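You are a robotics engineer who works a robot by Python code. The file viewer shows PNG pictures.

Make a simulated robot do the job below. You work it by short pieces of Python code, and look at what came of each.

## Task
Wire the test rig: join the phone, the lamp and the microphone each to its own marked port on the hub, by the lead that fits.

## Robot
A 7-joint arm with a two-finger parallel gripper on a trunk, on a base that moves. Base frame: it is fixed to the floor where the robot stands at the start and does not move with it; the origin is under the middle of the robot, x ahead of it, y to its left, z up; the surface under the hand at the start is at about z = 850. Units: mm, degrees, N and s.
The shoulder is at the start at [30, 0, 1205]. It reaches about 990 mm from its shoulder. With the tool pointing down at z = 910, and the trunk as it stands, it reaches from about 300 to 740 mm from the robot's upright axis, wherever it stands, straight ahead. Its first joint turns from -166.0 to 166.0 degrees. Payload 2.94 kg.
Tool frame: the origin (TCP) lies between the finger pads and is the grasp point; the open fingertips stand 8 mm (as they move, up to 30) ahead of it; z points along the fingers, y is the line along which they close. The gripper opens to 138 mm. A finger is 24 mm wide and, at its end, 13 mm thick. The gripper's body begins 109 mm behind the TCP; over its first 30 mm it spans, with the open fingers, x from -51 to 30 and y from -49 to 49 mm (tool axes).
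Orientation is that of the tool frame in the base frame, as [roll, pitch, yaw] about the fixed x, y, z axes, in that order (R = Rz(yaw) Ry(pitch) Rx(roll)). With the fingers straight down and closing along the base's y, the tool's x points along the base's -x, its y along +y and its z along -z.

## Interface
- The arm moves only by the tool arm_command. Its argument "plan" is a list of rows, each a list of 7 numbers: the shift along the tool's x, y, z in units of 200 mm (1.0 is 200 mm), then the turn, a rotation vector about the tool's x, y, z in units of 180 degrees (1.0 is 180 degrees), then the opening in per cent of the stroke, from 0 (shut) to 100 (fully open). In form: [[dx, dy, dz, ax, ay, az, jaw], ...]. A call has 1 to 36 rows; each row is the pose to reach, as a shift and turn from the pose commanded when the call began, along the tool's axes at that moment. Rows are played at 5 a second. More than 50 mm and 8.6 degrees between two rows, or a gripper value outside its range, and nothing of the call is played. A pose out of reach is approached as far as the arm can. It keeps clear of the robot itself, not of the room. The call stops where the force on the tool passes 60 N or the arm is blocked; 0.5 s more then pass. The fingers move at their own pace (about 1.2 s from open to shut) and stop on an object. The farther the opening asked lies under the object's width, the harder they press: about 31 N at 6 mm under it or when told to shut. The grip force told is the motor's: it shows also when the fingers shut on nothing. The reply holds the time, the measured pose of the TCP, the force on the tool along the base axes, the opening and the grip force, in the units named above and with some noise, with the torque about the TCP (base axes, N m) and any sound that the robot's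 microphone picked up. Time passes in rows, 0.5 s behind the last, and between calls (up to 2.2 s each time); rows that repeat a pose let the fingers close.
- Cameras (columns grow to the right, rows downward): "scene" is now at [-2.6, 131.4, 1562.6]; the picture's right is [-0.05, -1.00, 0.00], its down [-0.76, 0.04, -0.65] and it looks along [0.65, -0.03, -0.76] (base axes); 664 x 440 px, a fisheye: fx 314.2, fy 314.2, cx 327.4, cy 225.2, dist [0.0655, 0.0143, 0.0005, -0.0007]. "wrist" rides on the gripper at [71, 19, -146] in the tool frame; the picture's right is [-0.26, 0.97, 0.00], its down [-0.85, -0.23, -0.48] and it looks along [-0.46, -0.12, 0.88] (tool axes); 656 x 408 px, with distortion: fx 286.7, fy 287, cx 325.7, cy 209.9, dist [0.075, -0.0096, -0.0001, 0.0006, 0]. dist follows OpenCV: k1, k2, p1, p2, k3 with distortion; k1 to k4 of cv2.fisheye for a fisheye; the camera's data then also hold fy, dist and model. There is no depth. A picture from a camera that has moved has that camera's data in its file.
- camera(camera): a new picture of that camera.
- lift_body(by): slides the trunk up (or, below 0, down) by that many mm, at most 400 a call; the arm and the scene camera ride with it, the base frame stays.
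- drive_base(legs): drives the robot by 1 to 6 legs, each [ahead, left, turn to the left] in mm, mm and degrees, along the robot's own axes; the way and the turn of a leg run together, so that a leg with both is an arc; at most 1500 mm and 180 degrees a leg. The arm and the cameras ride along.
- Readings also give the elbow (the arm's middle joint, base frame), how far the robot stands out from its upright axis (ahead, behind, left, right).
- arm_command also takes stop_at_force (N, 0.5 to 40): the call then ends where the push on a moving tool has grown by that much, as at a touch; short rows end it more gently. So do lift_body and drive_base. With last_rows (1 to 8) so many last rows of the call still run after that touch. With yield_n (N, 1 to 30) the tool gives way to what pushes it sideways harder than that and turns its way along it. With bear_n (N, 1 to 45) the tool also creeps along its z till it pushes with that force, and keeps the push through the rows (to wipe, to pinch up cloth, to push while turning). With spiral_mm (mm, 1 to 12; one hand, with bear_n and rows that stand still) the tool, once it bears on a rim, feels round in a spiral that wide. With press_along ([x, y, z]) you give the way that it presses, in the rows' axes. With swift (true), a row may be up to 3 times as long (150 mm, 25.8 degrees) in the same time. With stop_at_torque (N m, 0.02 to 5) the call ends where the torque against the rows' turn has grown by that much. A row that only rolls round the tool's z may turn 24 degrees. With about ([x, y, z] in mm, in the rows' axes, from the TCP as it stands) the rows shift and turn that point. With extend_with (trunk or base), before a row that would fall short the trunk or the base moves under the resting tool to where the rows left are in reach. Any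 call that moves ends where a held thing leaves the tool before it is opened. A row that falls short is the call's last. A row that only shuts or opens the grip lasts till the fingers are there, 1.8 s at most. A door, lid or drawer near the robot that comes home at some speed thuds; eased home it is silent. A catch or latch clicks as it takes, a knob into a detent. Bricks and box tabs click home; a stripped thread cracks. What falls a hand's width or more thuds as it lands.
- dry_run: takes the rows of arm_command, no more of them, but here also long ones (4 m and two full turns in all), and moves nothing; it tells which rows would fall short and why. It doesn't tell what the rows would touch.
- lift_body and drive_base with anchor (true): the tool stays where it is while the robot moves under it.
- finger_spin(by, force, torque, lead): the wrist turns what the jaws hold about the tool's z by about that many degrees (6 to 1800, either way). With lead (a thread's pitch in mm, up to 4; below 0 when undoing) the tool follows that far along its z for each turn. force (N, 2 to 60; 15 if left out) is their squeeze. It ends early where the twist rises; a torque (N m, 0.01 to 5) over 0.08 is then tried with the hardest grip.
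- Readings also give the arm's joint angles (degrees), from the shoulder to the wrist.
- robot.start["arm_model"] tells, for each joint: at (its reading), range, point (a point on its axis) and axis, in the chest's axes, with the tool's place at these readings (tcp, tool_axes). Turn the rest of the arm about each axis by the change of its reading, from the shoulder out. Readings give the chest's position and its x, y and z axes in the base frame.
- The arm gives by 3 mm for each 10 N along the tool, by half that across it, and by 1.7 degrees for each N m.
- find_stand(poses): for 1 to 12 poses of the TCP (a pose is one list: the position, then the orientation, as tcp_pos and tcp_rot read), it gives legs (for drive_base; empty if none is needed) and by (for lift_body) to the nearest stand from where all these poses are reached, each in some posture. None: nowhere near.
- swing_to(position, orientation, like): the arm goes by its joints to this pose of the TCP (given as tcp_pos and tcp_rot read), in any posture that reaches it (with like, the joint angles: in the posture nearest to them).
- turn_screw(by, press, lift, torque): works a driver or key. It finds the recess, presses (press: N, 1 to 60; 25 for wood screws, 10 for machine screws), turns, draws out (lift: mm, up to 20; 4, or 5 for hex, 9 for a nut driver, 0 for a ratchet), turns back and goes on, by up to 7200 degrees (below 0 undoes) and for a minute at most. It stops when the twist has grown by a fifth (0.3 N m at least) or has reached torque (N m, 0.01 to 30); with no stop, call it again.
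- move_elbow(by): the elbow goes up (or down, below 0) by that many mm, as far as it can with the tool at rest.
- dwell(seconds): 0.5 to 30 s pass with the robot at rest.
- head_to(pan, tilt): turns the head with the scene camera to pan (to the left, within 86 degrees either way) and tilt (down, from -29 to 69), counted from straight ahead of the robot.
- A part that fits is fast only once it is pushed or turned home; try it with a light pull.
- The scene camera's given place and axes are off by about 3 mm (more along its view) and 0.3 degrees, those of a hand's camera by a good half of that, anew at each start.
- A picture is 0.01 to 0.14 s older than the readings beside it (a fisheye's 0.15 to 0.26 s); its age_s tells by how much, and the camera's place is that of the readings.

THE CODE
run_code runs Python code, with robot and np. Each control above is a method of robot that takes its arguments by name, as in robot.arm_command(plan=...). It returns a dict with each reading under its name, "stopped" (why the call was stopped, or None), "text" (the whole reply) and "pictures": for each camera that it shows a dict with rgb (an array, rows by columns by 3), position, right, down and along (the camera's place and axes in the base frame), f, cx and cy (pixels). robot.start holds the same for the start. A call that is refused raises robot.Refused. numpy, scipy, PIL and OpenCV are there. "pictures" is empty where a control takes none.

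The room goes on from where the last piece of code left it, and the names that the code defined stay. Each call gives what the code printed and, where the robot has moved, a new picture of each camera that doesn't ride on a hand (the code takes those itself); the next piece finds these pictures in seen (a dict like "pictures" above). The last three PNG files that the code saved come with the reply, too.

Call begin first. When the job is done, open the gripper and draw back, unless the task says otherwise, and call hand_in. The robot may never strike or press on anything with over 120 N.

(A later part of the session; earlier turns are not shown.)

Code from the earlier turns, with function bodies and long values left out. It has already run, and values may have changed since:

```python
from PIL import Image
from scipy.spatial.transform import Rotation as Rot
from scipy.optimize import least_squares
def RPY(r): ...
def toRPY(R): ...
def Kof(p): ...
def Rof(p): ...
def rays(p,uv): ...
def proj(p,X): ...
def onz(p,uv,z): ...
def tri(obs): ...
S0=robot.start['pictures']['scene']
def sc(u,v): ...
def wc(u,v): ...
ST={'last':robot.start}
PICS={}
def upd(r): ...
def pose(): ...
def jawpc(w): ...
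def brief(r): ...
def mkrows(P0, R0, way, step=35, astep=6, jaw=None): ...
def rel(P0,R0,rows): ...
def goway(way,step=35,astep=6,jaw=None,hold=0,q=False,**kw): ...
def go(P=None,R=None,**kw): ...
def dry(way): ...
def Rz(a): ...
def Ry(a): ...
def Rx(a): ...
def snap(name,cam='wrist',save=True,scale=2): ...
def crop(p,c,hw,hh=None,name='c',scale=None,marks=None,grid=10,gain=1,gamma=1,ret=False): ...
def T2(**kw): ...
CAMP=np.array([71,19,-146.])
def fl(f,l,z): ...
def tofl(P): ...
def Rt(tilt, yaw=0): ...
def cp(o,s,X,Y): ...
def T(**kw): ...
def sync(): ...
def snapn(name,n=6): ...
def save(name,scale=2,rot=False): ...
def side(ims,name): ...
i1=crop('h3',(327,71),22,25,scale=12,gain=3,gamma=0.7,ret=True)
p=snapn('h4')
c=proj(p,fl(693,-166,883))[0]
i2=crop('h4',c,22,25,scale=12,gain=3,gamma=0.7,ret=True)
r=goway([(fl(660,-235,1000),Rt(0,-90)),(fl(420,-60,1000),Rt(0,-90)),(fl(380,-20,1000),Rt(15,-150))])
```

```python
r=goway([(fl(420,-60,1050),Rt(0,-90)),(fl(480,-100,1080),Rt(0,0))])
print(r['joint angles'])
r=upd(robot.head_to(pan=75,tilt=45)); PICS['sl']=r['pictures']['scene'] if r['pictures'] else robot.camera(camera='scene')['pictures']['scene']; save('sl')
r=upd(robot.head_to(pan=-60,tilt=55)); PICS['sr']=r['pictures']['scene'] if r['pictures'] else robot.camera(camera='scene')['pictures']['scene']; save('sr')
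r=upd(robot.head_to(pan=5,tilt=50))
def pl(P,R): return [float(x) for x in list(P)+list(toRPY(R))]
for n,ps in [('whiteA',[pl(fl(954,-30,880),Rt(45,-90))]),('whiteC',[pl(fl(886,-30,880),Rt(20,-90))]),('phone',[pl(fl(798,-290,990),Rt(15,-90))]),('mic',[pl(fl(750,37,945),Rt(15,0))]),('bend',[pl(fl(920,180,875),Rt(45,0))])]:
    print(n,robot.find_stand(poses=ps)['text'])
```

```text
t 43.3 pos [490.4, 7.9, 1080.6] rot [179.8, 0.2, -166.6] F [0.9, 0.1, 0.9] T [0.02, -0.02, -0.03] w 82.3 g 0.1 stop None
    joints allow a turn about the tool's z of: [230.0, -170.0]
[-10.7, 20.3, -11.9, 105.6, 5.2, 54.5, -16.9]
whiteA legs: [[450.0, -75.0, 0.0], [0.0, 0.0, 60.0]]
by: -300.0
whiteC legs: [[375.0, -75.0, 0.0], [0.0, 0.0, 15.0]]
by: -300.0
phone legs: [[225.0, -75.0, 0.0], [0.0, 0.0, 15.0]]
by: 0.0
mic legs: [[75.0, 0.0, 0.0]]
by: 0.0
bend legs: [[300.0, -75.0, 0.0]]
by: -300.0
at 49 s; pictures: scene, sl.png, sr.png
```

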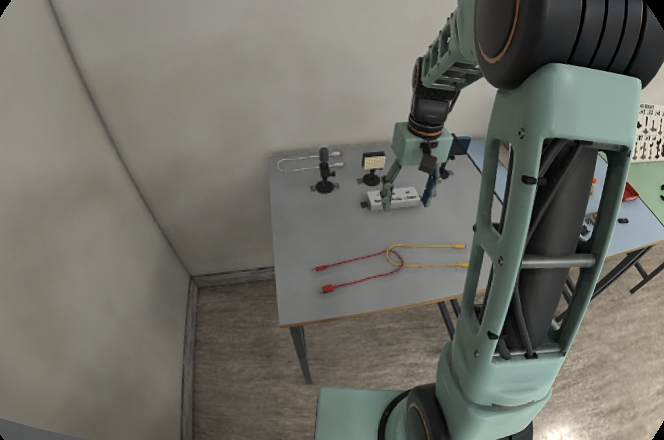

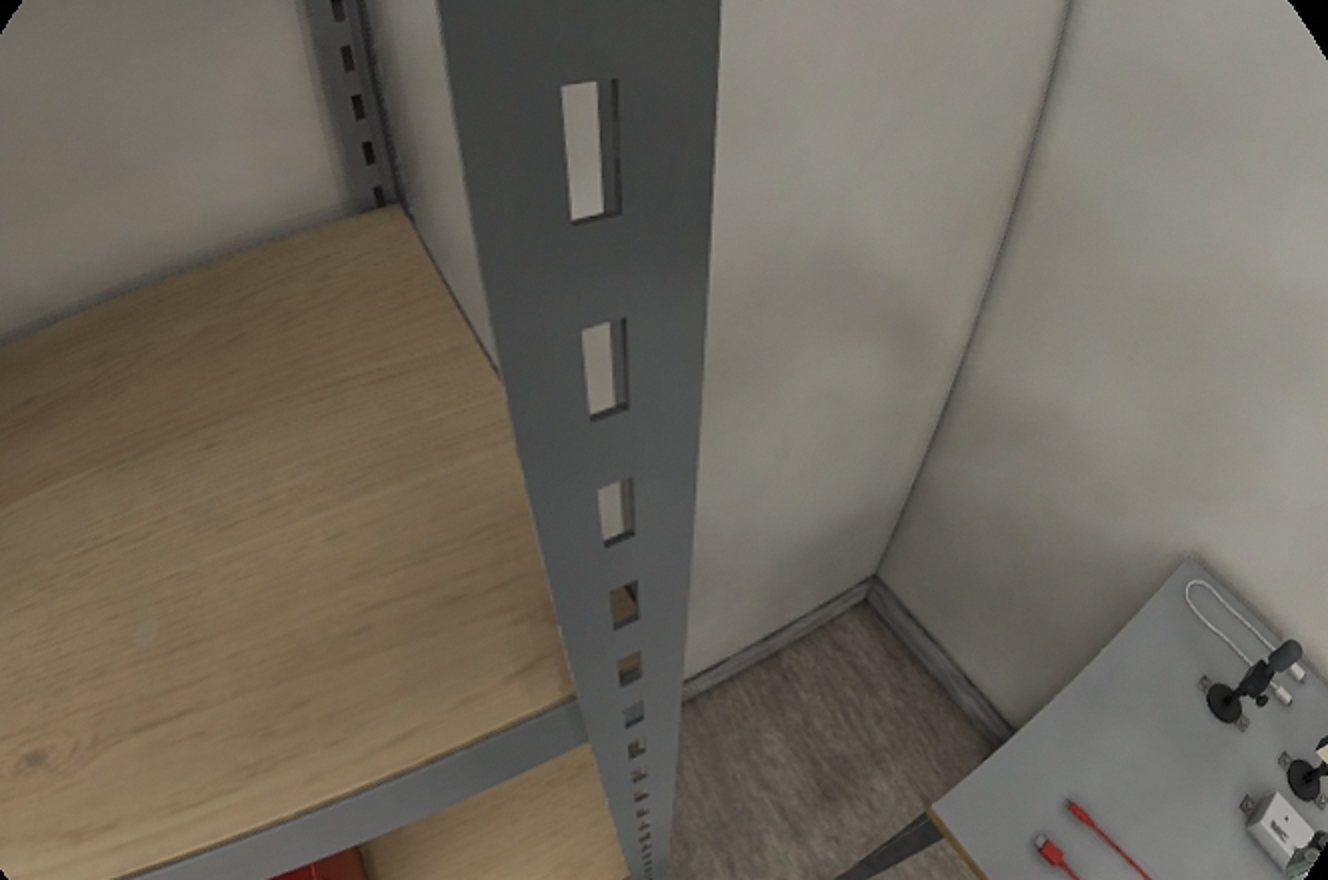

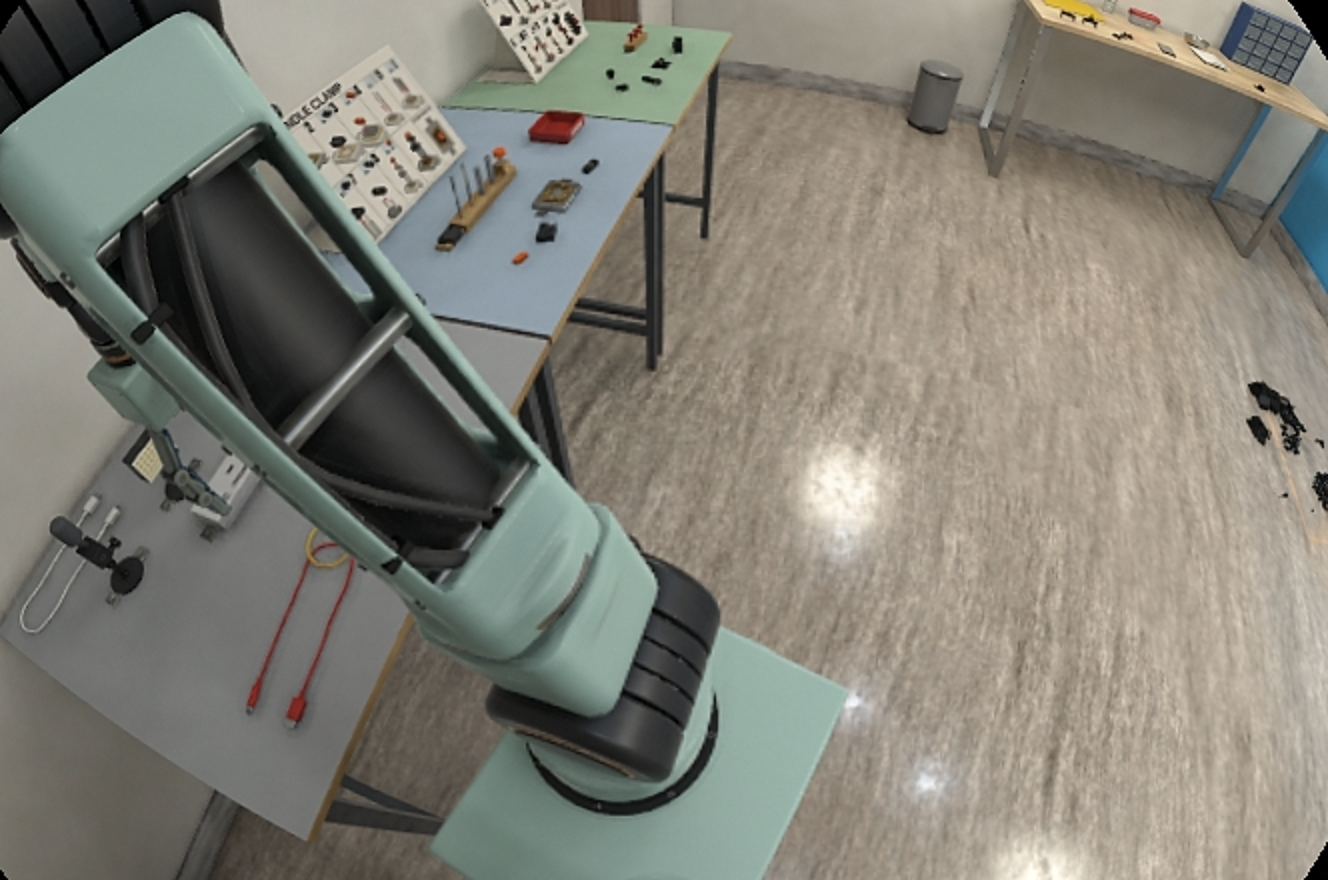

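```python
print(onz(PICS['sr'],[wc(432,850),wc(848,690)],1065))
def drive(legs,**kw):
    t0=ST['last']['t']; r=upd(robot.drive_base(legs=legs,**kw)); sync(); brief(r)
    b=r['robot x, y, heading']; print('   dt',round(r['t']-t0,1),'base',b,'fl',tofl([b[0],b[1],0]),r['stands out']); return r
r=drive([[20,-165,0],[0,0,13.3]])
r=drive([[30,0,0]])
```

```text
[[  90.09  164.41 1065.  ]
 [-119.49  -99.54 1065.  ]]
t 52.5 pos [496.0, -37.9, 1081.3] rot [-180.0, 0.1, -153.0] F [-0.6, -0.9, 0.4] T [0.02, 0.0, -0.03] w 82.3 g 0.0 stop None
   dt 3.0 base [21.6, -164.5, 13.7] fl [ -16.25 -165.11    0.  ] [543.0, 283.0, 283.0, 283.0]
t 53.5 pos [522.3, -31.4, 1081.2] rot [179.9, 0.1, -153.0] F [-0.3, -0.6, -0.4] T [0.01, 0.02, 0.0] w 82.3 g 0.1 stop None
   dt 1.0 base [48.7, -154.8, 13.7] fl [  12.35 -161.81    0.  ] [544.0, 283.0, 283.0, 283.0]
at 54 s; pictures: scene
```

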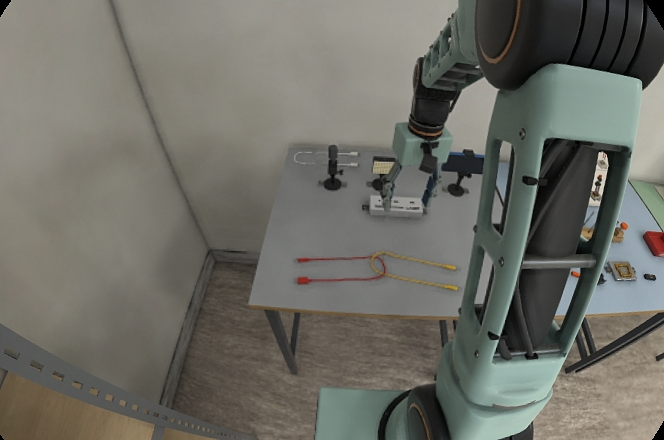

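```python
r=goway([(fl(470,-200,1060),Rt(0,-90)),(fl(400,-330,1000),Rt(25,-195))]); print(r['joint angles'])
snap('r2')
r=goway([(fl(400,-80,1000),Rt(25,-150))]); print(r['joint angles'])
snap('r3')
```

```text
t 61.2 pos [465.5, -229.9, 999.2] rot [180.0, 25.0, -2.1] F [-0.9, 0.1, -0.8] T [-0.01, 0.02, 0.0] w 82.3 g 0.0 stop None
    joints allow a turn about the tool's z of: [50.0, -360.0]
[-13.4, 49.1, -52.5, 99.2, 29.4, 75.8, 145.3]
t 63.2 pos [409.2, 12.8, 1000.9] rot [179.8, 25.0, 43.1] F [0.0, 0.0, -0.4] T [0.01, 0.02, -0.03] w 82.3 g 0.0 stop None
    joints allow a turn about the tool's z of: [60.0, -360.0]
[-50.1, 40.7, -44.2, 106.4, 19.2, 68.4, 147.1]
at 63 s; pictures: scene, r2.png, r3.png
```

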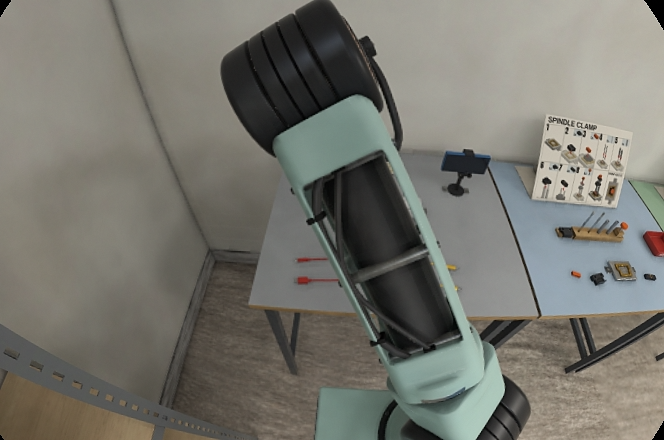

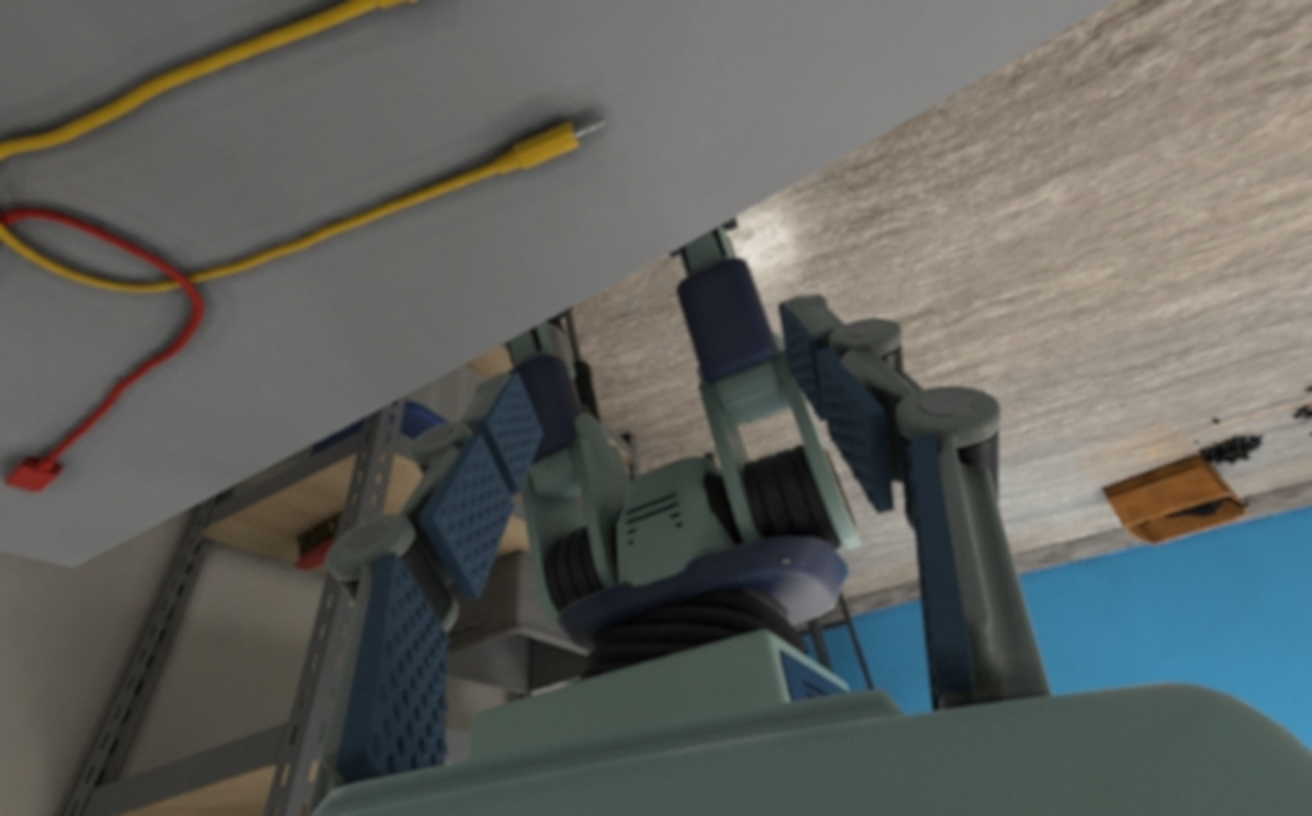

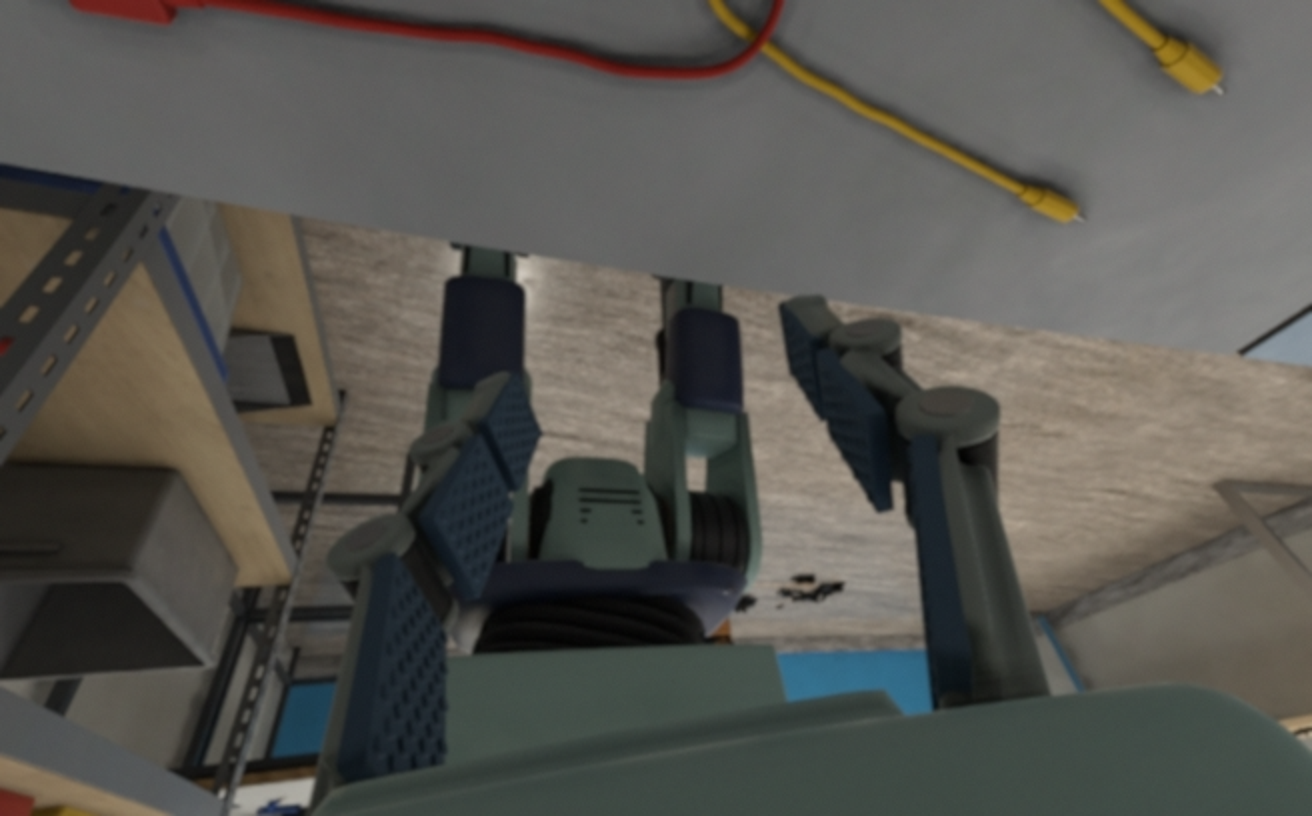

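```python
def TW(**kw): return T(**{k:wc(*v) for k,v in kw.items()})
print('torso corner');TW(r2=(768,630),r3=(772,646))
print('vent');TW(r2=(676,494),r3=(640,491));TW(r2=(627,514),r3=(580,489))
print('waist');TW(r2=(693,560),r3=(655,562))
print('knee');TW(r2=(735,260),r3=(728,310));TW(r2=(770,358),r3=(738,408))
print('edge',tofl(onz(PICS['r3'],[wc(400,235),wc(1000,327)],855)))
```

```text
torso corner
[ 165.6 -231.1  979.7] fl [ 108.9 -262.6  979.7] [[0.3, 0.8], [-0.1, -0.8]]
vent
[  99.1 -170.2  817.4] fl [  57.9 -188.2  817.4] [[0.0, 0.1], [-0.0, -0.2]]
[  83.  -113.8  817. ] fl [  55.  -129.6  817. ] [[-0.0, -0.1], [-0.0, 0.0]]
waist
[ 100.5 -176.5  889.7] fl [  57.9 -194.7  889.7] [[0.2, 0.7], [-0.0, -0.7]]
knee
[ 164.5 -286.9  577.8] fl [  95.2 -316.7  577.8] [[-0.8, -1.7], [-0.2, 1.6]]
[ 132.7 -293.8  705.2] fl [  62.7 -316.3  705.2] [[-0.4, -0.8], [-0.1, 0.7]]
edge [[ 336.14    8.71  855.  ]
 [ 338.59 -346.59  855.  ]]
at 63 s; pictures: none, as the robot has not moved
```

```python
r=goway([(fl(450,-150,1080),Rt(0,-70)),(fl(470,-200,1080),Rt(0,0))]); print(r['joint angles'])
for i in range(3):
    r=drive([[35,0,0]])
    if r['stopped']: break
```

```text
t 68.7 pos [504.8, -87.3, 1080.1] rot [179.9, 0.1, -167.0] F [-0.4, 0.9, 0.4] T [0.01, -0.02, -0.02] w 82.3 g 0.0 stop None
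    joints allow a turn about the tool's z of: [230.0, -170.0]
[-12.3, 16.8, -21.0, 111.8, 7.7, 52.6, -12.0]
t 69.8 pos [538.3, -79.0, 1079.3] rot [179.9, 0.1, -167.1] F [0.4, 0.1, -0.3] T [-0.03, 0.03, 0.0] w 82.3 g 0.1 stop None
   dt 1.1 base [78.2, -145.4, 13.7] fl [  43.21 -159.34    0.  ] [509.0, 283.0, 283.0, 283.0]
t 70.9 pos [571.9, -71.9, 1079.4] rot [-180.0, 0.0, -167.2] F [-0.3, 0.8, -0.1] T [-0.01, 0.04, 0.01] w 82.3 g 0.1 stop None
   dt 1.1 base [120.3, -140.4, 13.6] fl [  85.35 -164.01    0.  ] [509.0, 283.0, 283.0, 283.0]
t 72.0 pos [606.8, -63.7, 1079.9] rot [-180.0, 0.0, -167.2] F [0.4, 0.3, 0.1] T [0.02, 0.02, -0.03] w 82.3 g 0.1 stop None
   dt 1.1 base [150.5, -129.5, 13.4] fl [ 117.23 -160.24    0.  ] [509.0, 283.0, 283.0, 283.0]
at 72 s; pictures: scene
```

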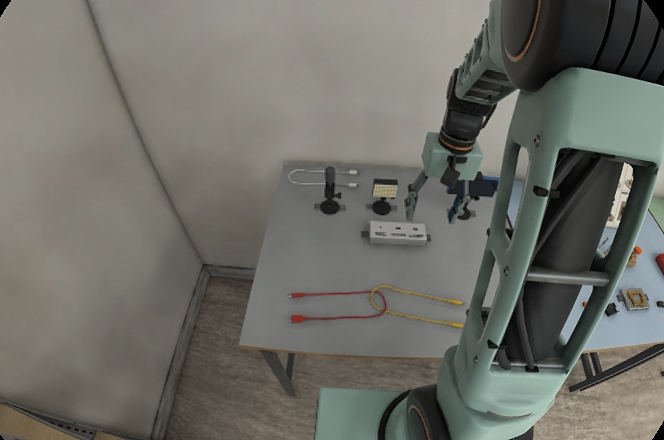

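```python
r=goway([(fl(580,-300,1000),Rt(0,0)),(fl(580,-300,905),Rt(0,0))],jaw=jawpc(14),hold=3)
p=snapn('f14'); 
r=go(fl(580,-300,870),step=2,stop_at_force=3)
print(r['text'])
Pt=pose()[0]
r=go(Pt+[0,0,20])
crop('f14',(330,200),80,70,'c',gamma=0.7)
```

```text
t 74.1 pos [631.4, -160.8, 905.4] rot [-180.0, -0.1, -167.1] F [0.1, 0.7, -0.2] T [0.01, -0.02, 0.04] w 13.8 g 0.0 stop None
    mean force: [0.37, 0.03, -0.4] | joints allow a turn about the tool's z of: [240.0, -210.0]
t 77.7 pos [633.6, -161.1, 878.8] rot [-180.0, -0.1, -167.1] F [-0.7, 0.2, 0.2] T [0.0, 0.01, -0.01] w 13.8 g 0.0 stop stopped in row 15: the force on the tool changed by as much as was asked; the commanded pose now lies on the row's line, as far along as the tool got
    joints allow a turn about the tool's z of: [240.0, -210.0] | stopped in row 15: the force on the tool changed by as much as was asked; the commanded pose now lies on the row's line, as far along as the tool got
t: 77.7
tcp_pos: [633.6, -161.1, 878.8]
tcp_rot: [-180.0, -0.1, -167.1]
force: [-0.7, 0.2, 0.2]
ft_torque: [0.0, 0.01, -0.01]
width: 13.8
grasp_force: 0.0
joint angles: [7.6, 42.7, -13.4, 111.2, 19.5, 28.3, -34.3]
elbow: [446.6, -102.6, 1442.5]
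joints allow a turn about the tool's z of: [240.0, -210.0]
trunk travel left (down, up): [-422.0, 32.0]
robot x, y, heading: [150.7, -129.4, 13.4]
stands out: [515.0, 283.0, 283.0, 283.0]
chest position: [151.6, -129.4, 1201.7]
chest axes: [[0.9723, 0.2336, 0.0], [-0.2336, 0.9723, 0.0], [0.0, 0.0, 1.0]]
head pan, tilt: [5.0, 49.9]
stopped in row 15: the force on the tool changed by as much as was asked; the commanded pose now lies on the row's line, as far along as the tool got
t 78.3 pos [632.7, -162.3, 898.1] rot [-180.0, -0.1, -167.1] F [-0.7, 0.6, 0.2] T [0.01, 0.0, 0.0] w 13.8 g 0.0 stop None
    joints allow a turn about the tool's z of: [240.0, -210.0]
c origin 250 130 scale 6
at 78 s; pictures: scene, c.png
```

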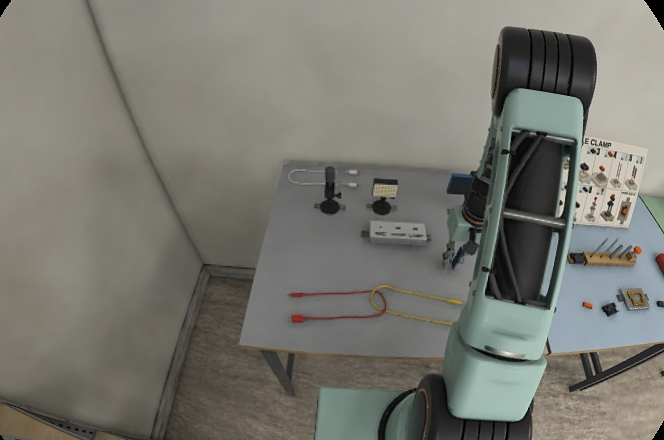

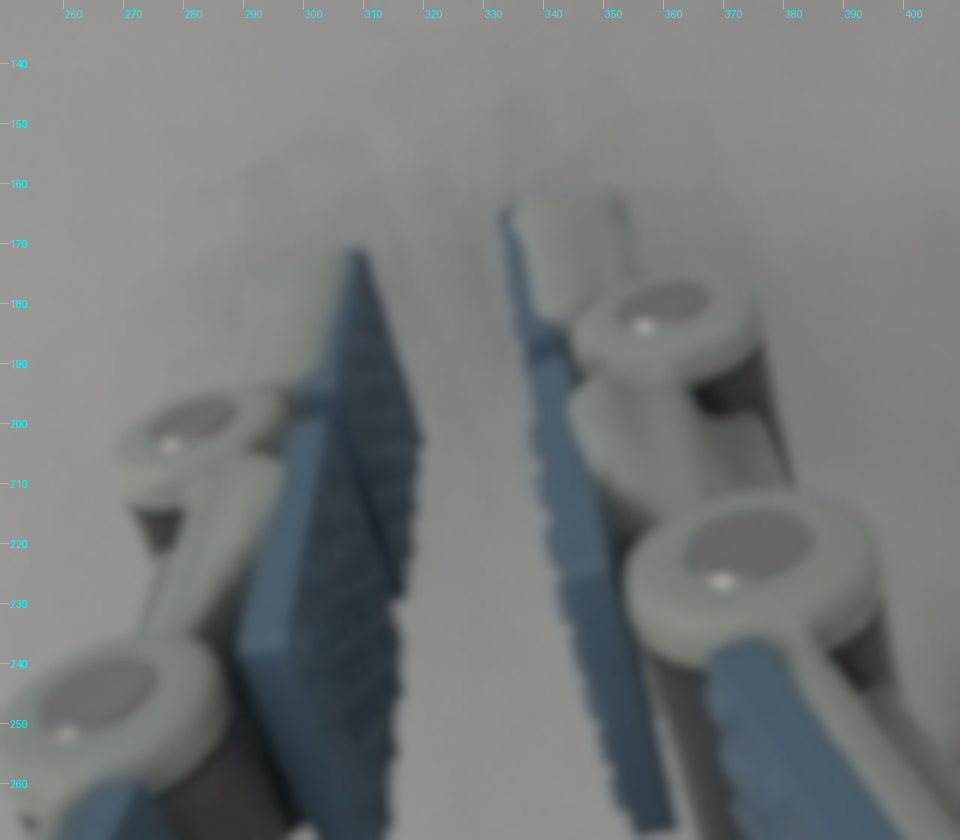

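```python
def camtool(p):
    P,R=p['tcp']; q=dict(p); q['position']=R.T@(p['position']-P)
    for k in ('right','down','along'): q[k]=R.T@p[k]
    return q
for k in ['f14','h4','h3','m1','b1','p2']:
    q=camtool(PICS[k]); print(k,q['position'],np.array2string(Rof(q).ravel(),precision=4))
def onplane(p,uv,P,n):
    d=rays(p,uv);o=np.array(p['position']);n=np.array(n,float); return o+d*(((np.array(P)-o)@n)/(d@n))[:,None]
q=camtool(PICS['f14'])
o=(250,130)
print(onplane(q,[cp(o,6,362,248),cp(o,6,500,208)],[12,0,0],[1,0,0]),onplane(q,[cp(o,6,423,440)],[-12,0,0],[1,0,0]))
q=camtool(PICS['h4'])
print(onplane(q,[wc(516,373),wc(779,303)],[12,0,0],[1,0,0]),onplane(q,[wc(542,433),wc(789,373)],[-12,0,0],[1,0,0]))
q=camtool(PICS['b1'])
print(onplane(q,[wc(413,419),wc(899,295)],[12,0,0],[1,0,0]),onplane(q,[wc(448,483),wc(903,374)],[-12,0,0],[1,0,0]))
```

```text
f14 [  68.75   18.97 -145.58] [-0.2621  0.9651 -0.0023 -0.8485 -0.2315 -0.4759 -0.4598 -0.1228  0.8795]
h4 [  72.06   18.89 -143.5 ] [-0.2626  0.9649  0.0029 -0.8485 -0.2295 -0.4767 -0.4594 -0.1275  0.879 ]
h3 [  70.23   20.1  -144.71] [-0.262   0.9651  0.001  -0.8487 -0.2298 -0.4766 -0.4597 -0.1257  0.8791]
m1 [  72.21   18.24 -145.6 ] [-0.2607  0.9654 -0.0051 -0.8475 -0.2314 -0.4776 -0.4623 -0.1202  0.8786]
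b1 [  68.9    19.31 -145.83] [-0.2618  0.9651  0.0014 -0.8495 -0.2297 -0.4749 -0.458  -0.1255  0.8801]
p2 [  70.86   19.03 -146.1 ] [-0.2606  0.9654 -0.0051 -0.8481 -0.2315 -0.4765 -0.4612 -0.12    0.8792]
[[12.   -5.91 16.81]
 [12.    8.34 18.  ]] [[-12.    -6.41  20.36]]
[[ 12.   -42.77  24.62]
 [ 12.    41.76  26.51]] [[-12.   -43.41  27.02]
 [-12.    41.34  27.28]]
[[ 12.   -66.04  -1.98]
 [ 12.    68.27  -1.2 ]] [[-12.   -67.37   0.55]
 [-12.    69.     1.76]]
at 78 s; pictures: none, as the robot has not moved
```

```python
ps=[robot.camera(camera='wrist') for i in range(5)]
print(ps[0].keys())
for q in ps: print(q['pictures']['wrist']['position'],np.array2string(q['pictures']['wrist']['along'],precision=4),q['pictures']['wrist']['age_s'])
for i in range(4):
    r=upd(robot.dwell(seconds=0.5)); print(r['t'],r['tcp_pos'],r['tcp_rot'],r['joint angles'], robot.camera(camera='wrist')['pictures']['wrist']['position'])
print(ST['cmd'][0])
```

```text
dict_keys(['stopped', 'text', 'taken', 'pictures'])
[ 559.5 -158.3 1043.3] [ 0.4759 -0.0164 -0.8793] 0.022
[ 559.5 -158.3 1043.3] [ 0.4759 -0.0164 -0.8793] 0.022
[ 559.5 -158.3 1043.3] [ 0.4759 -0.0164 -0.8793] 0.022
[ 559.5 -158.3 1043.3] [ 0.4759 -0.0164 -0.8793] 0.022
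[ 559.5 -158.3 1043.3] [ 0.4759 -0.0164 -0.8793] 0.022
78.8 [634.0, -161.1, 899.5] [-180.0, -0.1, -167.1] [6.9, 40.0, -14.4, 111.6, 18.5, 30.6, -33.5] [ 561.6 -158.9 1044.4]
79.3 [634.0, -161.2, 899.5] [-180.0, -0.1, -167.1] [6.9, 40.0, -14.4, 111.6, 18.5, 30.6, -33.5] [ 561.7 -158.9 1044.3]
79.8 [634.0, -161.2, 899.5] [-180.0, -0.1, -167.1] [6.9, 40.0, -14.4, 111.6, 18.5, 30.6, -33.5] [ 561.6 -158.9 1044.3]
80.3 [634.0, -161.2, 899.5] [-180.0, -0.1, -167.1] [6.9, 40.0, -14.4, 111.6, 18.5, 30.6, -33.5] [ 561.6 -158.9 1044.3]
[ 633.6 -161.1  898.8]
at 80 s; pictures: scene
```

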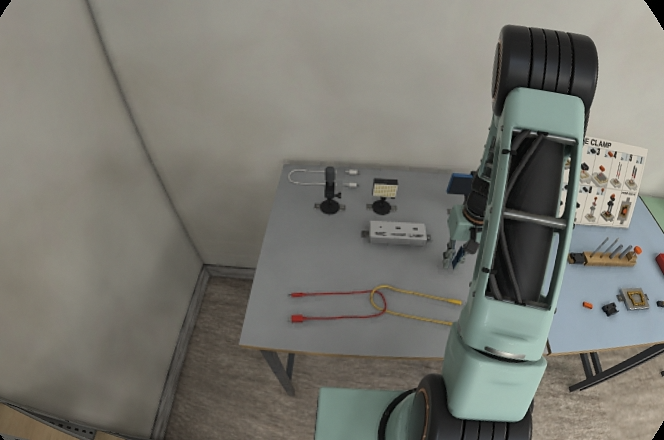

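```python
def settle(n=6):
    P0=None
    for i in range(n):
        r=upd(robot.dwell(seconds=0.5)); P=np.array(r['tcp_pos'])
        if P0 is not None and np.linalg.norm(P-P0)<0.2: break
        P0=P
    return r
def snap(name,sv=True,n=1):
    settle()
    ps=[]
    for i in range(n):
        if i: upd(robot.dwell(seconds=0.5))
        ps.append(robot.camera(camera='wrist')['pictures']['wrist'])
    p=dict(ps[-1]); p['rgb']=np.mean([q['rgb'].astype(float) for q in ps],0).round().astype(np.uint8)
    p['tcp']=pose(); p['width']=ST['last']['width']; p['raw']={k:np.array(p[k]) for k in ('position','right','down','along')}
    if 'HE' in globals(): applyHE(p)
    PICS[name]=p
    if sv: save(name)
    return p
views=[(fl(640,-165,960),Rt(0,0)),(fl(640,-165,940),Rt(40,0)),(fl(650,-120,960),Rt(30,-45)),(fl(690,-215,1000),Rt(0,-90)),(fl(650,-200,960),Rt(30,40)),(fl(690,-110,1020),Rt(0,90)),(fl(690,-130,1020),Rt(-25,60)),(fl(720,-165,1030),Rt(-20,0))]
r=go(fl(580,-300,980),q=True)
for i,(P,R) in enumerate(views):
    r=go(P,R,q=True,jaw=jawpc(14)); p=snap('k%d'%i,sv=False)
    print(i,r['stopped'],pose()[0]-P,np.degrees(Rot.from_matrix(pose()[1]@R.T).as_rotvec()),camtool(p)['position'],r['joint angles'])
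ims=[Image.fromarray(PICS['k%d'%i]['rgb']) for i in range(8)]
def sheet(ims,nc,name):
    w=max(i.width for i in ims);h=max(i.height for i in ims);nr=(len(ims)+nc-1)//nc
    o=Image.new('RGB',(w*nc,h*nr))
    for j,i in enumerate(ims): o.paste(i,((j%nc)*w,(j//nc)*h))
    o.save(name+'.png')
sheet(ims[:4],2,'s1');sheet(ims[4:],2,'s2')
```

```text
0 None [-1.34  1.65 -1.3 ] [ 0.05 -0.19  0.2 ] [  72.14   19.54 -146.05] [-11.6, 36.3, -15.8, 104.2, 13.8, 41.2, -11.5]
1 None [-1.34  0.95  0.  ] [ 0.17 -0.37  0.06] [  69.56   18.57 -144.52] [19.8, 34.0, 20.0, 137.7, 13.2, -31.0, -20.5]
2 None [-1.18  0.25 -0.6 ] [ 0.09 -0.18  0.  ] [  69.34   19.85 -145.19] [-9.8, 33.6, 10.1, 117.5, 111.2, -34.6, -56.7]
3 None [-0.97  1.02  1.2 ] [ 0.41 -0.42  0.3 ] [  71.35   19.52 -144.96] [31.8, 43.4, 37.3, 91.0, 150.2, -55.5, -74.9]
4 None [ 0.79 -0.73 -0.5 ] [ 0.36  0.93 -2.75] [  69.42   20.39 -145.49] [75.7, 78.5, 82.4, 119.6, 93.7, -48.2, -172.9]
!! off by [-18.08 -95.15 -58.6 ]
5 None [-17.98 -95.25 -58.8 ] [ 30.04  -6.58 -51.45] [  71.41   17.84 -144.31] [76.2, 84.1, 85.6, 119.9, 89.7, -53.6, -172.7]
!! off by [-20.91 -75.07 -55.9 ]
6 None [-20.71 -74.67 -55.8 ] [ 46.09 -24.52 -20.47] [  70.56   18.75 -145.05] [74.0, 87.7, 89.0, 118.3, 88.1, -61.3, -172.5]
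7 None [0.44 2.02 1.5 ] [ 0.14 -0.17  0.07] [  71.26   19.93 -145.43] [25.7, 77.0, 79.8, 50.9, 115.3, -108.5, -154.0]
at 106 s; pictures: scene, s1.png, s2.png
```

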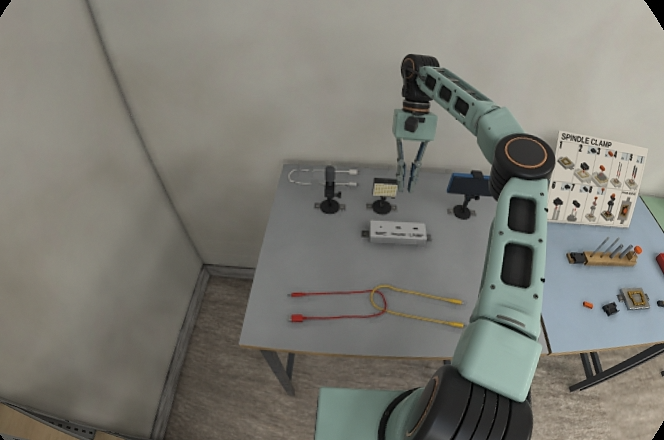

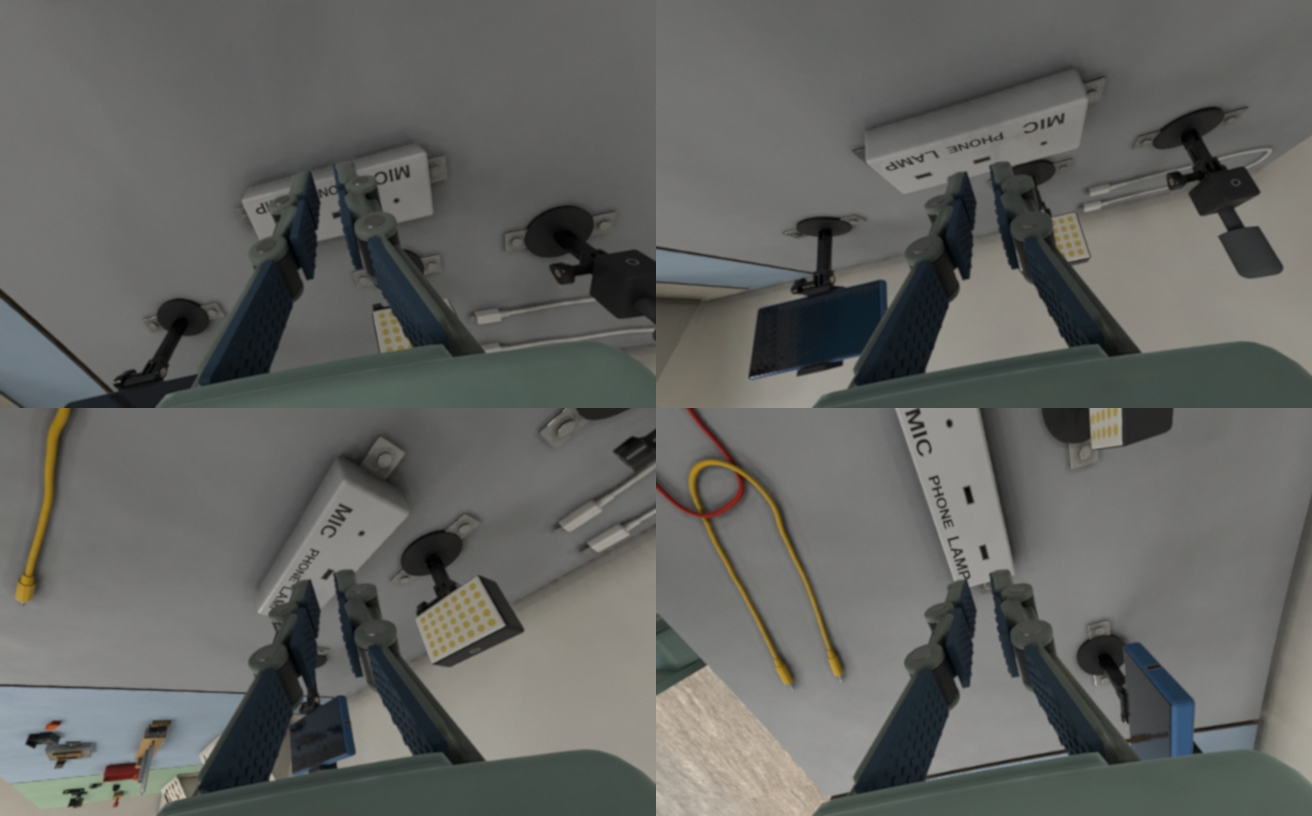

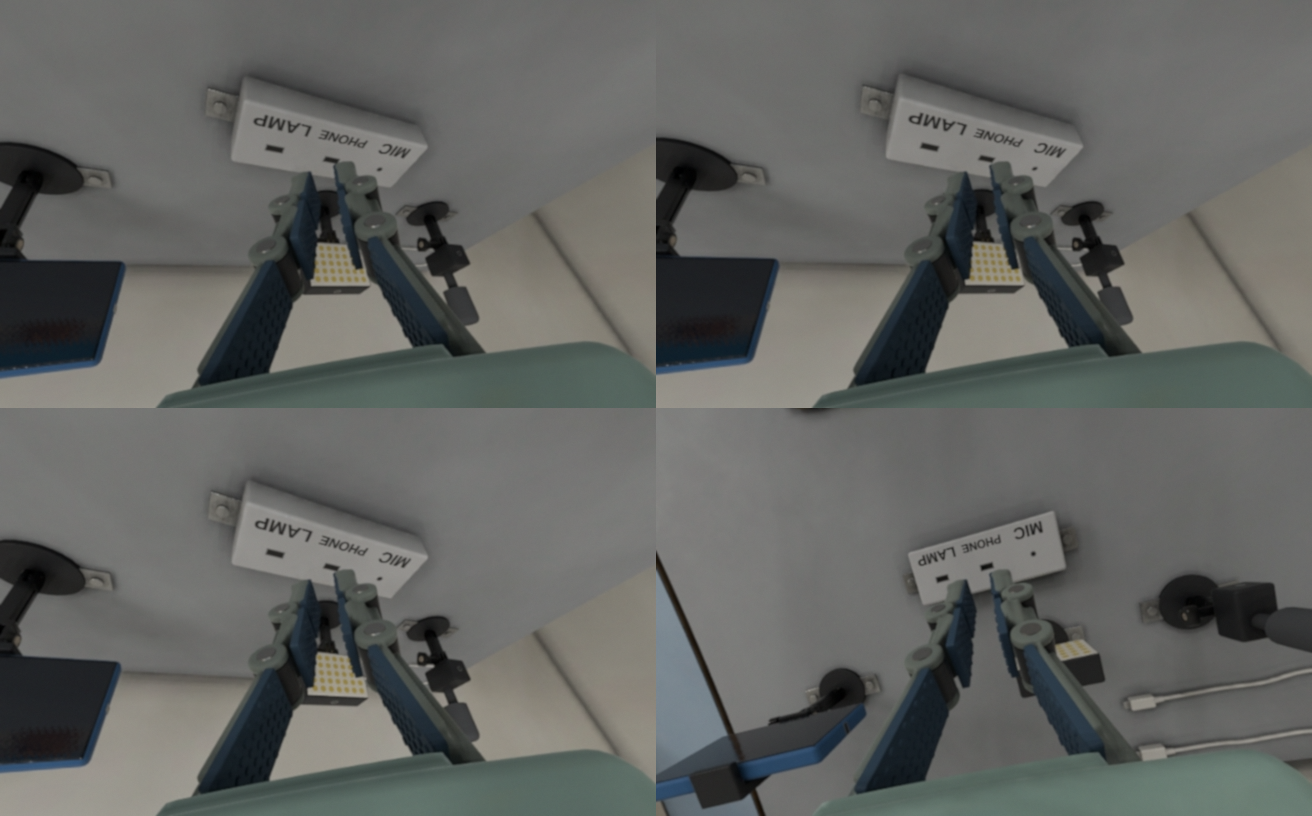

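```python
from scipy import ndimage as ndi
def blob(p,c,rad=9,dark=True):
    g=p['rgb'].astype(float).mean(2); c=np.round(c).astype(int)
    x0,y0=c[0]-rad-8,c[1]-rad-4
    if x0<0 or y0<0 or c[0]+rad+9>656 or c[1]+rad+5>408: return None
    s=g[y0:c[1]+rad+5,x0:c[0]+rad+9]; bg=np.median(s)
    w=np.clip((bg-s) if dark else (s-bg),0,None)
    m=w>0.4*w[4:-4,8:-8].max(); lab,n=ndi.label(m)
    if n==0: return None
    cs=np.array(ndi.center_of_mass(m,lab,range(1,n+1)))[:,::-1]+[x0,y0]
    j=np.argmin(np.linalg.norm(cs-c,axis=1)); mm=ndi.binary_dilation(lab==j+1,iterations=2)
    cy,cx=ndi.center_of_mass(w*mm); return np.array([cx+x0,cy+y0])
H0={'mic':fl(692,-115,883),'phone':fl(693,-166,883),'lamp':fl(692,-215,883)}
vis={'k0':['mic'],'k1':['mic','phone','lamp'],'k2':['mic','phone'],'k3':['mic','phone','lamp'],'k4':['mic','lamp'],'k5':['mic','lamp'],'k6':['mic','lamp'],'k7':['mic','phone','lamp']}
OBS=[]
for k,ns in vis.items():
    for n in ns:
        c=proj(PICS[k],H0[n])[0]; b=blob(PICS[k],c,7)
        print(k,n,c,b)
        if b is not None: OBS.append((k,n,b))
RCT=np.array([[-0.2625,0.9650,0],[-0.8485,-0.2308,-0.4763],[-0.4597,-0.1250,0.8793]])
def mkcam(p,he,src):
    q=dict(p)
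    if src=='cam':
        Rc=np.array([p['raw'][k] for k in ('right','down','along')]); pos=p['raw']['position']
    else:
        P,R=p['tcp']; Rc=RCT@R.T; pos=P+R@CAMP
    q['position']=pos+Rc.T@he[:3]; Rc=Rot.from_rotvec(np.radians(he[3:6])).as_matrix()@Rc
    q['right'],q['down'],q['along']=Rc; return q
def BA(OBS,X0,src,pr=(1.5,0.2)):
    names=list(X0)
    def res(x):
        X=dict(zip(names,x[6:].reshape(-1,3)))
        return np.r_[np.concatenate([proj(mkcam(PICS[k],x[:6],src),X[n])[0]-b for k,n,b in OBS]),0.3*x[:3]/pr[0],0.3*x[3:6]/pr[1]]
    s=least_squares(res,np.r_[np.zeros(6),np.ravel([X0[n] for n in names])])
    print(src,'he',s.x[:6],'rms',np.sqrt(np.mean(s.fun[:-6]**2)))
    X=dict(zip(names,s.x[6:].reshape(-1,3)))
    for n in X: print(' ',n,tofl(X[n]))
    return s,X
for src in ('cam','tcp'):
    s,X=BA(OBS,H0,src); print(s.fun[:-6].reshape(-1,2).T)
```

```text
k0 mic [394.95 202.76] [395.98 200.15]
k1 mic [387.11 144.95] [387.31 142.8 ]
k1 phone [324.34 162.25] [325.6  159.64]
k1 lamp [266.86 176.47] [267.21 175.26]
k2 mic [361.35 126.96] [361.03 124.93]
k2 phone [327.33 168.36] [334.19 169.13]
k3 mic [293.96  17.02] [292.92  14.96]
k3 phone [314.11  89.67] [312.19  86.83]
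k3 lamp [327.67 146.  ] [327.68 143.84]
k4 mic [377.86 169.85] [379.08 168.99]
k4 lamp [273.04 148.75] [274.15 148.45]
k5 mic [378.1  170.03] [378.25 168.26]
k5 lamp [273.26 147.98] [273.21 146.65]
k6 mic [378.13 171.42] [379.16 170.34]
k6 lamp [274.1  145.65] [274.71 145.12]
k7 mic [375.17 145.32] [376.88 145.37]
k7 phone [327.86 158.72] [330.29 158.18]
k7 lamp [283.89 169.07] [285.89 170.19]
cam he [ 2.    1.81  0.89 -0.29  0.62 -0.72] rms 1.071775952076678
  mic [ 692.54 -114.5   882.42]
  phone [ 694.15 -164.09  883.44]
  lamp [ 692.45 -214.26  881.72]
[[ 0.59  0.26  1.39  0.73  0.68 -4.28 -0.34  1.76  0.35 -0.57 -0.68  0.5   0.47 -0.34 -0.15 -0.63  0.1  -0.25]
 [ 1.13 -0.24  2.24 -0.13 -0.43 -2.12  0.67 -0.62  0.23 -0.48 -0.48  0.42  0.54 -0.21 -0.12 -0.79  0.73 -0.63]]
tcp he [ 0.63  0.65  2.89 -0.33  0.13 -0.42] rms 0.9862083220443219
  mic [ 691.79 -114.46  880.77]
  phone [ 693.53 -164.    881.77]
  lamp [ 692.34 -214.2   880.32]
[[ 0.5  -0.37  0.81  0.21  1.15 -4.07 -0.3   1.49  0.23  0.31  0.47 -0.52 -0.64 -0.1   0.08 -0.17  0.59  0.14]
 [ 0.05  0.09  2.25  0.14 -0.1  -1.98  0.55 -0.74  0.15  0.35  0.51 -0.58 -0.69 -0.08 -0.02 -0.67  0.78 -0.26]]
at 106 s; pictures: none, as the robot has not moved
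```

```python
OBS=[o for o in OBS if (o[0],o[1]) not in [('k2','phone'),('k1','phone'),('k3','phone')]]
for src in ('cam','tcp'):
    s,X=BA(OBS,H0,src); print(s.fun[:-6].reshape(-1,2).T)
AM=robot.start['arm_model']
AX=np.array(AM['axis']);PT=np.array(AM['point']);Q0=np.array(AM['at']);RNG=np.array(AM['range'])
AX=AX/np.linalg.norm(AX,axis=1)[:,None]
def chest():
    r=ST['last']; return np.array(r['chest position']),np.array(r['chest axes']).T
def fk(q,ch=None,allp=False):
    C,Rc=ch or chest()
    R=np.eye(3);t=np.zeros(3);pts=[]
    for i in range(7):
        pts.append(R@PT[i]+t)
        Ri=Rot.from_rotvec(AX[i]*np.radians(q[i]-Q0[i])).as_matrix()
        t=t+R@(PT[i]-Ri@PT[i]); R=R@Ri
    P=C+Rc@(R@np.array(AM['tcp'])+t); Rr=Rc@R@np.array(AM['tool_axes']).T
    if allp: return P,Rr,np.array([C+Rc@p for p in pts])
    return P,Rr
P,R=fk(ST['last']['joint angles']); print(P,toRPY(R),pose()[0],ST['last']['tcp_rot'])
def ik(P,R,q0,ch=None,w=0.02):
    def res(q):
        p,r=fk(q,ch); return np.r_[(p-P),np.degrees(Rot.from_matrix(r@R.T).as_rotvec())*3,w*(q-q0)]
    s=least_squares(res,np.clip(q0,RNG[:,0]+3,RNG[:,1]-3),bounds=(RNG[:,0]+2,RNG[:,1]-2))
    return s.x,np.linalg.norm(s.fun[:6])
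def iks(P,R,ch=None):
    out=[]
    for q0 in ([0,40,0,100,0,50,0],[0,40,0,100,0,-40,0],[0,40,0,100,90,50,-90],[0,40,0,100,-90,50,90],[0,40,0,100,90,50,90],[0,40,0,100,-90,50,-90],[0,40,0,100,150,-50,0],[0,40,0,100,-150,-50,0],[0,40,0,100,0,50,150],[0,40,0,100,0,50,-150]):
        q0=np.array(q0,float); q,e=ik(P,R,q0,ch,w=np.array([.001,.001,.05,.001,.001,.001,.001]))
        if e<1 and all(np.abs(q-o).max()>10 for o in out): out.append(q)
    return out
for n,P,R in [('redA pick',fl(412,65,880),Rt(-45,-83)),('hub lamp',fl(675,-215,930),Rt(45,0)),('yel pick',fl(481,-295,880),Rt(-45,85)),('hub mic',fl(675,-115,930),Rt(45,0)),('mic',fl(725,37,940),Rt(-45,180)),('lamp',fl(780,-124,1010),Rt(45,0)),('phone',fl(798,-270,985),Rt(-45,90))]:
    print(n)
    for q in iks(P,R): print('   ',q.round(0),tofl(fk(q,allp=True)[2][3]).round(0))
```

```text
cam he [ 1.51  0.29  0.1  -0.06  0.3  -0.09] rms 0.485396896512892
  mic [ 691.85 -113.74  881.55]
  phone [   288.4    -971.2  -10876.85]
  lamp [ 692.78 -213.97  881.16]
[[-0.09  0.5   0.64  0.23 -0.25  0.28 -0.49 -0.67  0.58  0.5  -0.26 -0.1  -0.65 -0.   -0.44]
 [ 1.19 -0.2  -0.54 -0.74  0.43  0.31 -0.35 -0.36  0.56  0.68 -0.04  0.04 -0.56  0.   -0.57]]
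tcp he [ 0.69 -0.82  2.34 -0.12 -0.06  0.18] rms 0.33373142428071534
  mic [ 691.16 -113.77  879.9 ]
  phone [ 918.04  248.7  7254.17]
  lamp [ 692.6  -213.87  879.79]
[[-0.13 -0.22  0.07  0.65 -0.27  0.09  0.37  0.44 -0.42 -0.63 -0.03  0.11 -0.1   0.    0.07]
 [ 0.19  0.1  -0.24 -0.41  0.29  0.19  0.49  0.65 -0.45 -0.57  0.1   0.16 -0.41  0.   -0.22]]
[ 738.59    4.98 1029.98] [ 179.91  -19.82 -166.77] [ 739.1    4.5 1031.5] [179.9, -19.8, -166.8]
redA pick
    [ -6.  46.   0. 139.  94.  45.  -7.] [ 429. -127. 1424.]
    [  38.   61.   44.  139. -116.   -6. -170.] [ 422. -340. 1351.]
hub lamp
    [ 10.  38.   0. 133. -12. -36.   3.] [ 393. -200. 1462.]
    [  -1.   38.  -12.  133.  162.   38. -166.] [ 399. -159. 1459.]
    [  50.   49.   43.  133. -162.   38.  132.] [ 355. -362. 1415.]
yel pick
    [ -9.  47.  -0. 128. -71.  46.  -7.] [ 433. -114. 1418.]
    [-16.  48.  -8. 128. 114. -41. 170.] [ 427.  -81. 1416.]
    [ -56.   68.  -51.  128. -162.  -21.   97.] [ 360.  110. 1316.]
hub mic
    [ -7.  38.  -0. 133.   9. -36.  -2.] [ 394. -127. 1462.]
    [ -45.   48.  -42.  133.  162.   38. -135.] [ 364.   28. 1421.]
    [   8.   39.   17.  133. -162.   38.  162.] [ 400. -184. 1457.]
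mic
    [ -27.   42.    0.  116. -134.   27.  -23.] [ 386.  -38. 1443.]
    [ -47.   45.  -25.  116.   24.  -18. -170.] [ 346.   36. 1430.]
    [-64.  54. -45. 116. 162.  17.  64.] [ 304.  104. 1391.]
    [-27.  42.   0. 116.  46. -27. 157.] [ 386.  -38. 1443.]
lamp
    [ -4.  33.  -0. 115.  14. -13. -11.] [ 374. -141. 1481.]
    [ -19.   35.  -18.  115.  162.   14. -152.] [ 370.  -91. 1476.]
    [  -2.   33.    2.  115. -162.   14.  165.] [ 374. -147. 1481.]
phone
    [ -7.  63.  -0.  58. -47.  73. -63.] [ 483. -117. 1329.]
    [ -7.  63.  -0.  58. 133. -73. 117.] [ 483. -117. 1329.]
    [ -32.   78.  -63.   58. -162.  -66.   88.] [ 466.    6. 1256.]
at 106 s; pictures: none, as the robot has not moved
```

```python
HE=np.array([1.1,-0.25,1.2,-0.09,0.12,0.05])
def applyHE(p):
    a=mkcam(p,HE,'cam');b=mkcam(p,HE,'tcp')
    p['position']=(a['position']+b['position'])/2
    U,_,Vt=np.linalg.svd(Rof(a)+Rof(b)); p['right'],p['down'],p['along']=U@Vt
for i in range(8): applyHE(PICS['k%d'%i])
def qnow(): return np.array(ST['last']['joint angles'],float)
def jpath(P1,R1,qg,n,mid=None):
    q0=qnow(); P0=pose()[0]; q1,e=ik(P1,R1,np.array(qg,float),w=np.array([.001,.001,.05,.001,.001,.001,.001])); assert e<1,e
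    out=[]
    for i in range(1,n+1):
        s=i/n; q=q0+(q1-q0)*s; Pt=P0+(P1-P0)*s
        if mid is not None: Pt=Pt+np.array(mid)*4*s*(1-s)
        def res(x):
            qq=q.copy(); qq[[0,1,3]]=x; return fk(qq)[0]-Pt
        x=least_squares(res,np.clip(q[[0,1,3]],RNG[[0,1,3],0]+4,RNG[[0,1,3],1]-4),bounds=(RNG[[0,1,3],0]+3,RNG[[0,1,3],1]-3)).x; q[[0,1,3]]=x
        out.append(q)
    return out
def showpath(qs):
    for q in qs:
        P,R,pts=fk(q,allp=True); print(q.round(0),'tcp',tofl(P).round(0),'z',tofl(R[:,2]),'x',tofl(R[:,0]),'cam',tofl(P+R@CAMP).round(0),'elb',tofl(pts[3]).round(0))
def swing(P,R,like):
    r=upd(robot.swing_to(position=[float(x) for x in P],orientation=[float(x) for x in toRPY(R)],like=[float(x) for x in like]))
    if r['stopped']: sync()
    else: ST['cmd']=(np.array(P,float),R)
    return r
def runpath(qs,last=None):
    for i,q in enumerate(qs):
        P,R=fk(q)
        if i==len(qs)-1 and last is not None: P,R=last
        r=swing(P,R,q)
        if r['stopped'] or np.abs(qnow()-q).max()>25: print('step',i,r['stopped'],qnow(),q); break
    brief(r); print(qnow())
    return r
r=go(fl(600,-165,1100),Rt(-5,0))
tg=(fl(500,-100,1050),Rt(0,0))
qs=jpath(*tg,[0,20,0,110,0,50,0],4); showpath(qs)
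```

```text
t 107.6 pos [623.1, -23.2, 1098.6] rot [-180.0, -4.8, -166.6] F [0.3, -0.5, -0.5] T [0.0, 0.05, 0.0] w 13.8 g 0.0 stop None
    joints allow a turn about the tool's z of: [330.0, -40.0]
[ 40.  21.  71. 140.  89. -59. -97.] tcp [ 576. -148. 1086.] z [ 0.59 -0.43 -0.69] x [-0.81 -0.38 -0.45] cam [ 432.  -97. 1144.] elb [ 276. -223. 1533.]
[ 34.  11.  48. 144.  59. -25. -61.] tcp [ 601. -128. 1059.] z [ 0.66 -0.1  -0.74] x [-0.75 -0.16 -0.64] cam [ 450. -107. 1118.] elb [ 241. -190. 1549.]
[ 21.   0.  24. 144.  30.   9. -26.] tcp [ 540. -114. 1057.] z [ 0.46  0.11 -0.88] x [-0.89  0.01 -0.46] cam [ 410. -111. 1155.] elb [ 184. -158. 1561.]
[ -9.   9.   0. 127.  -0.  44.  10.] tcp [ 500. -100. 1050.] z [ 0.  0. -1.] x [-1.  0.  0.] cam [ 429.  -81. 1196.] elb [ 237. -145. 1551.]
at 108 s; pictures: scene
```

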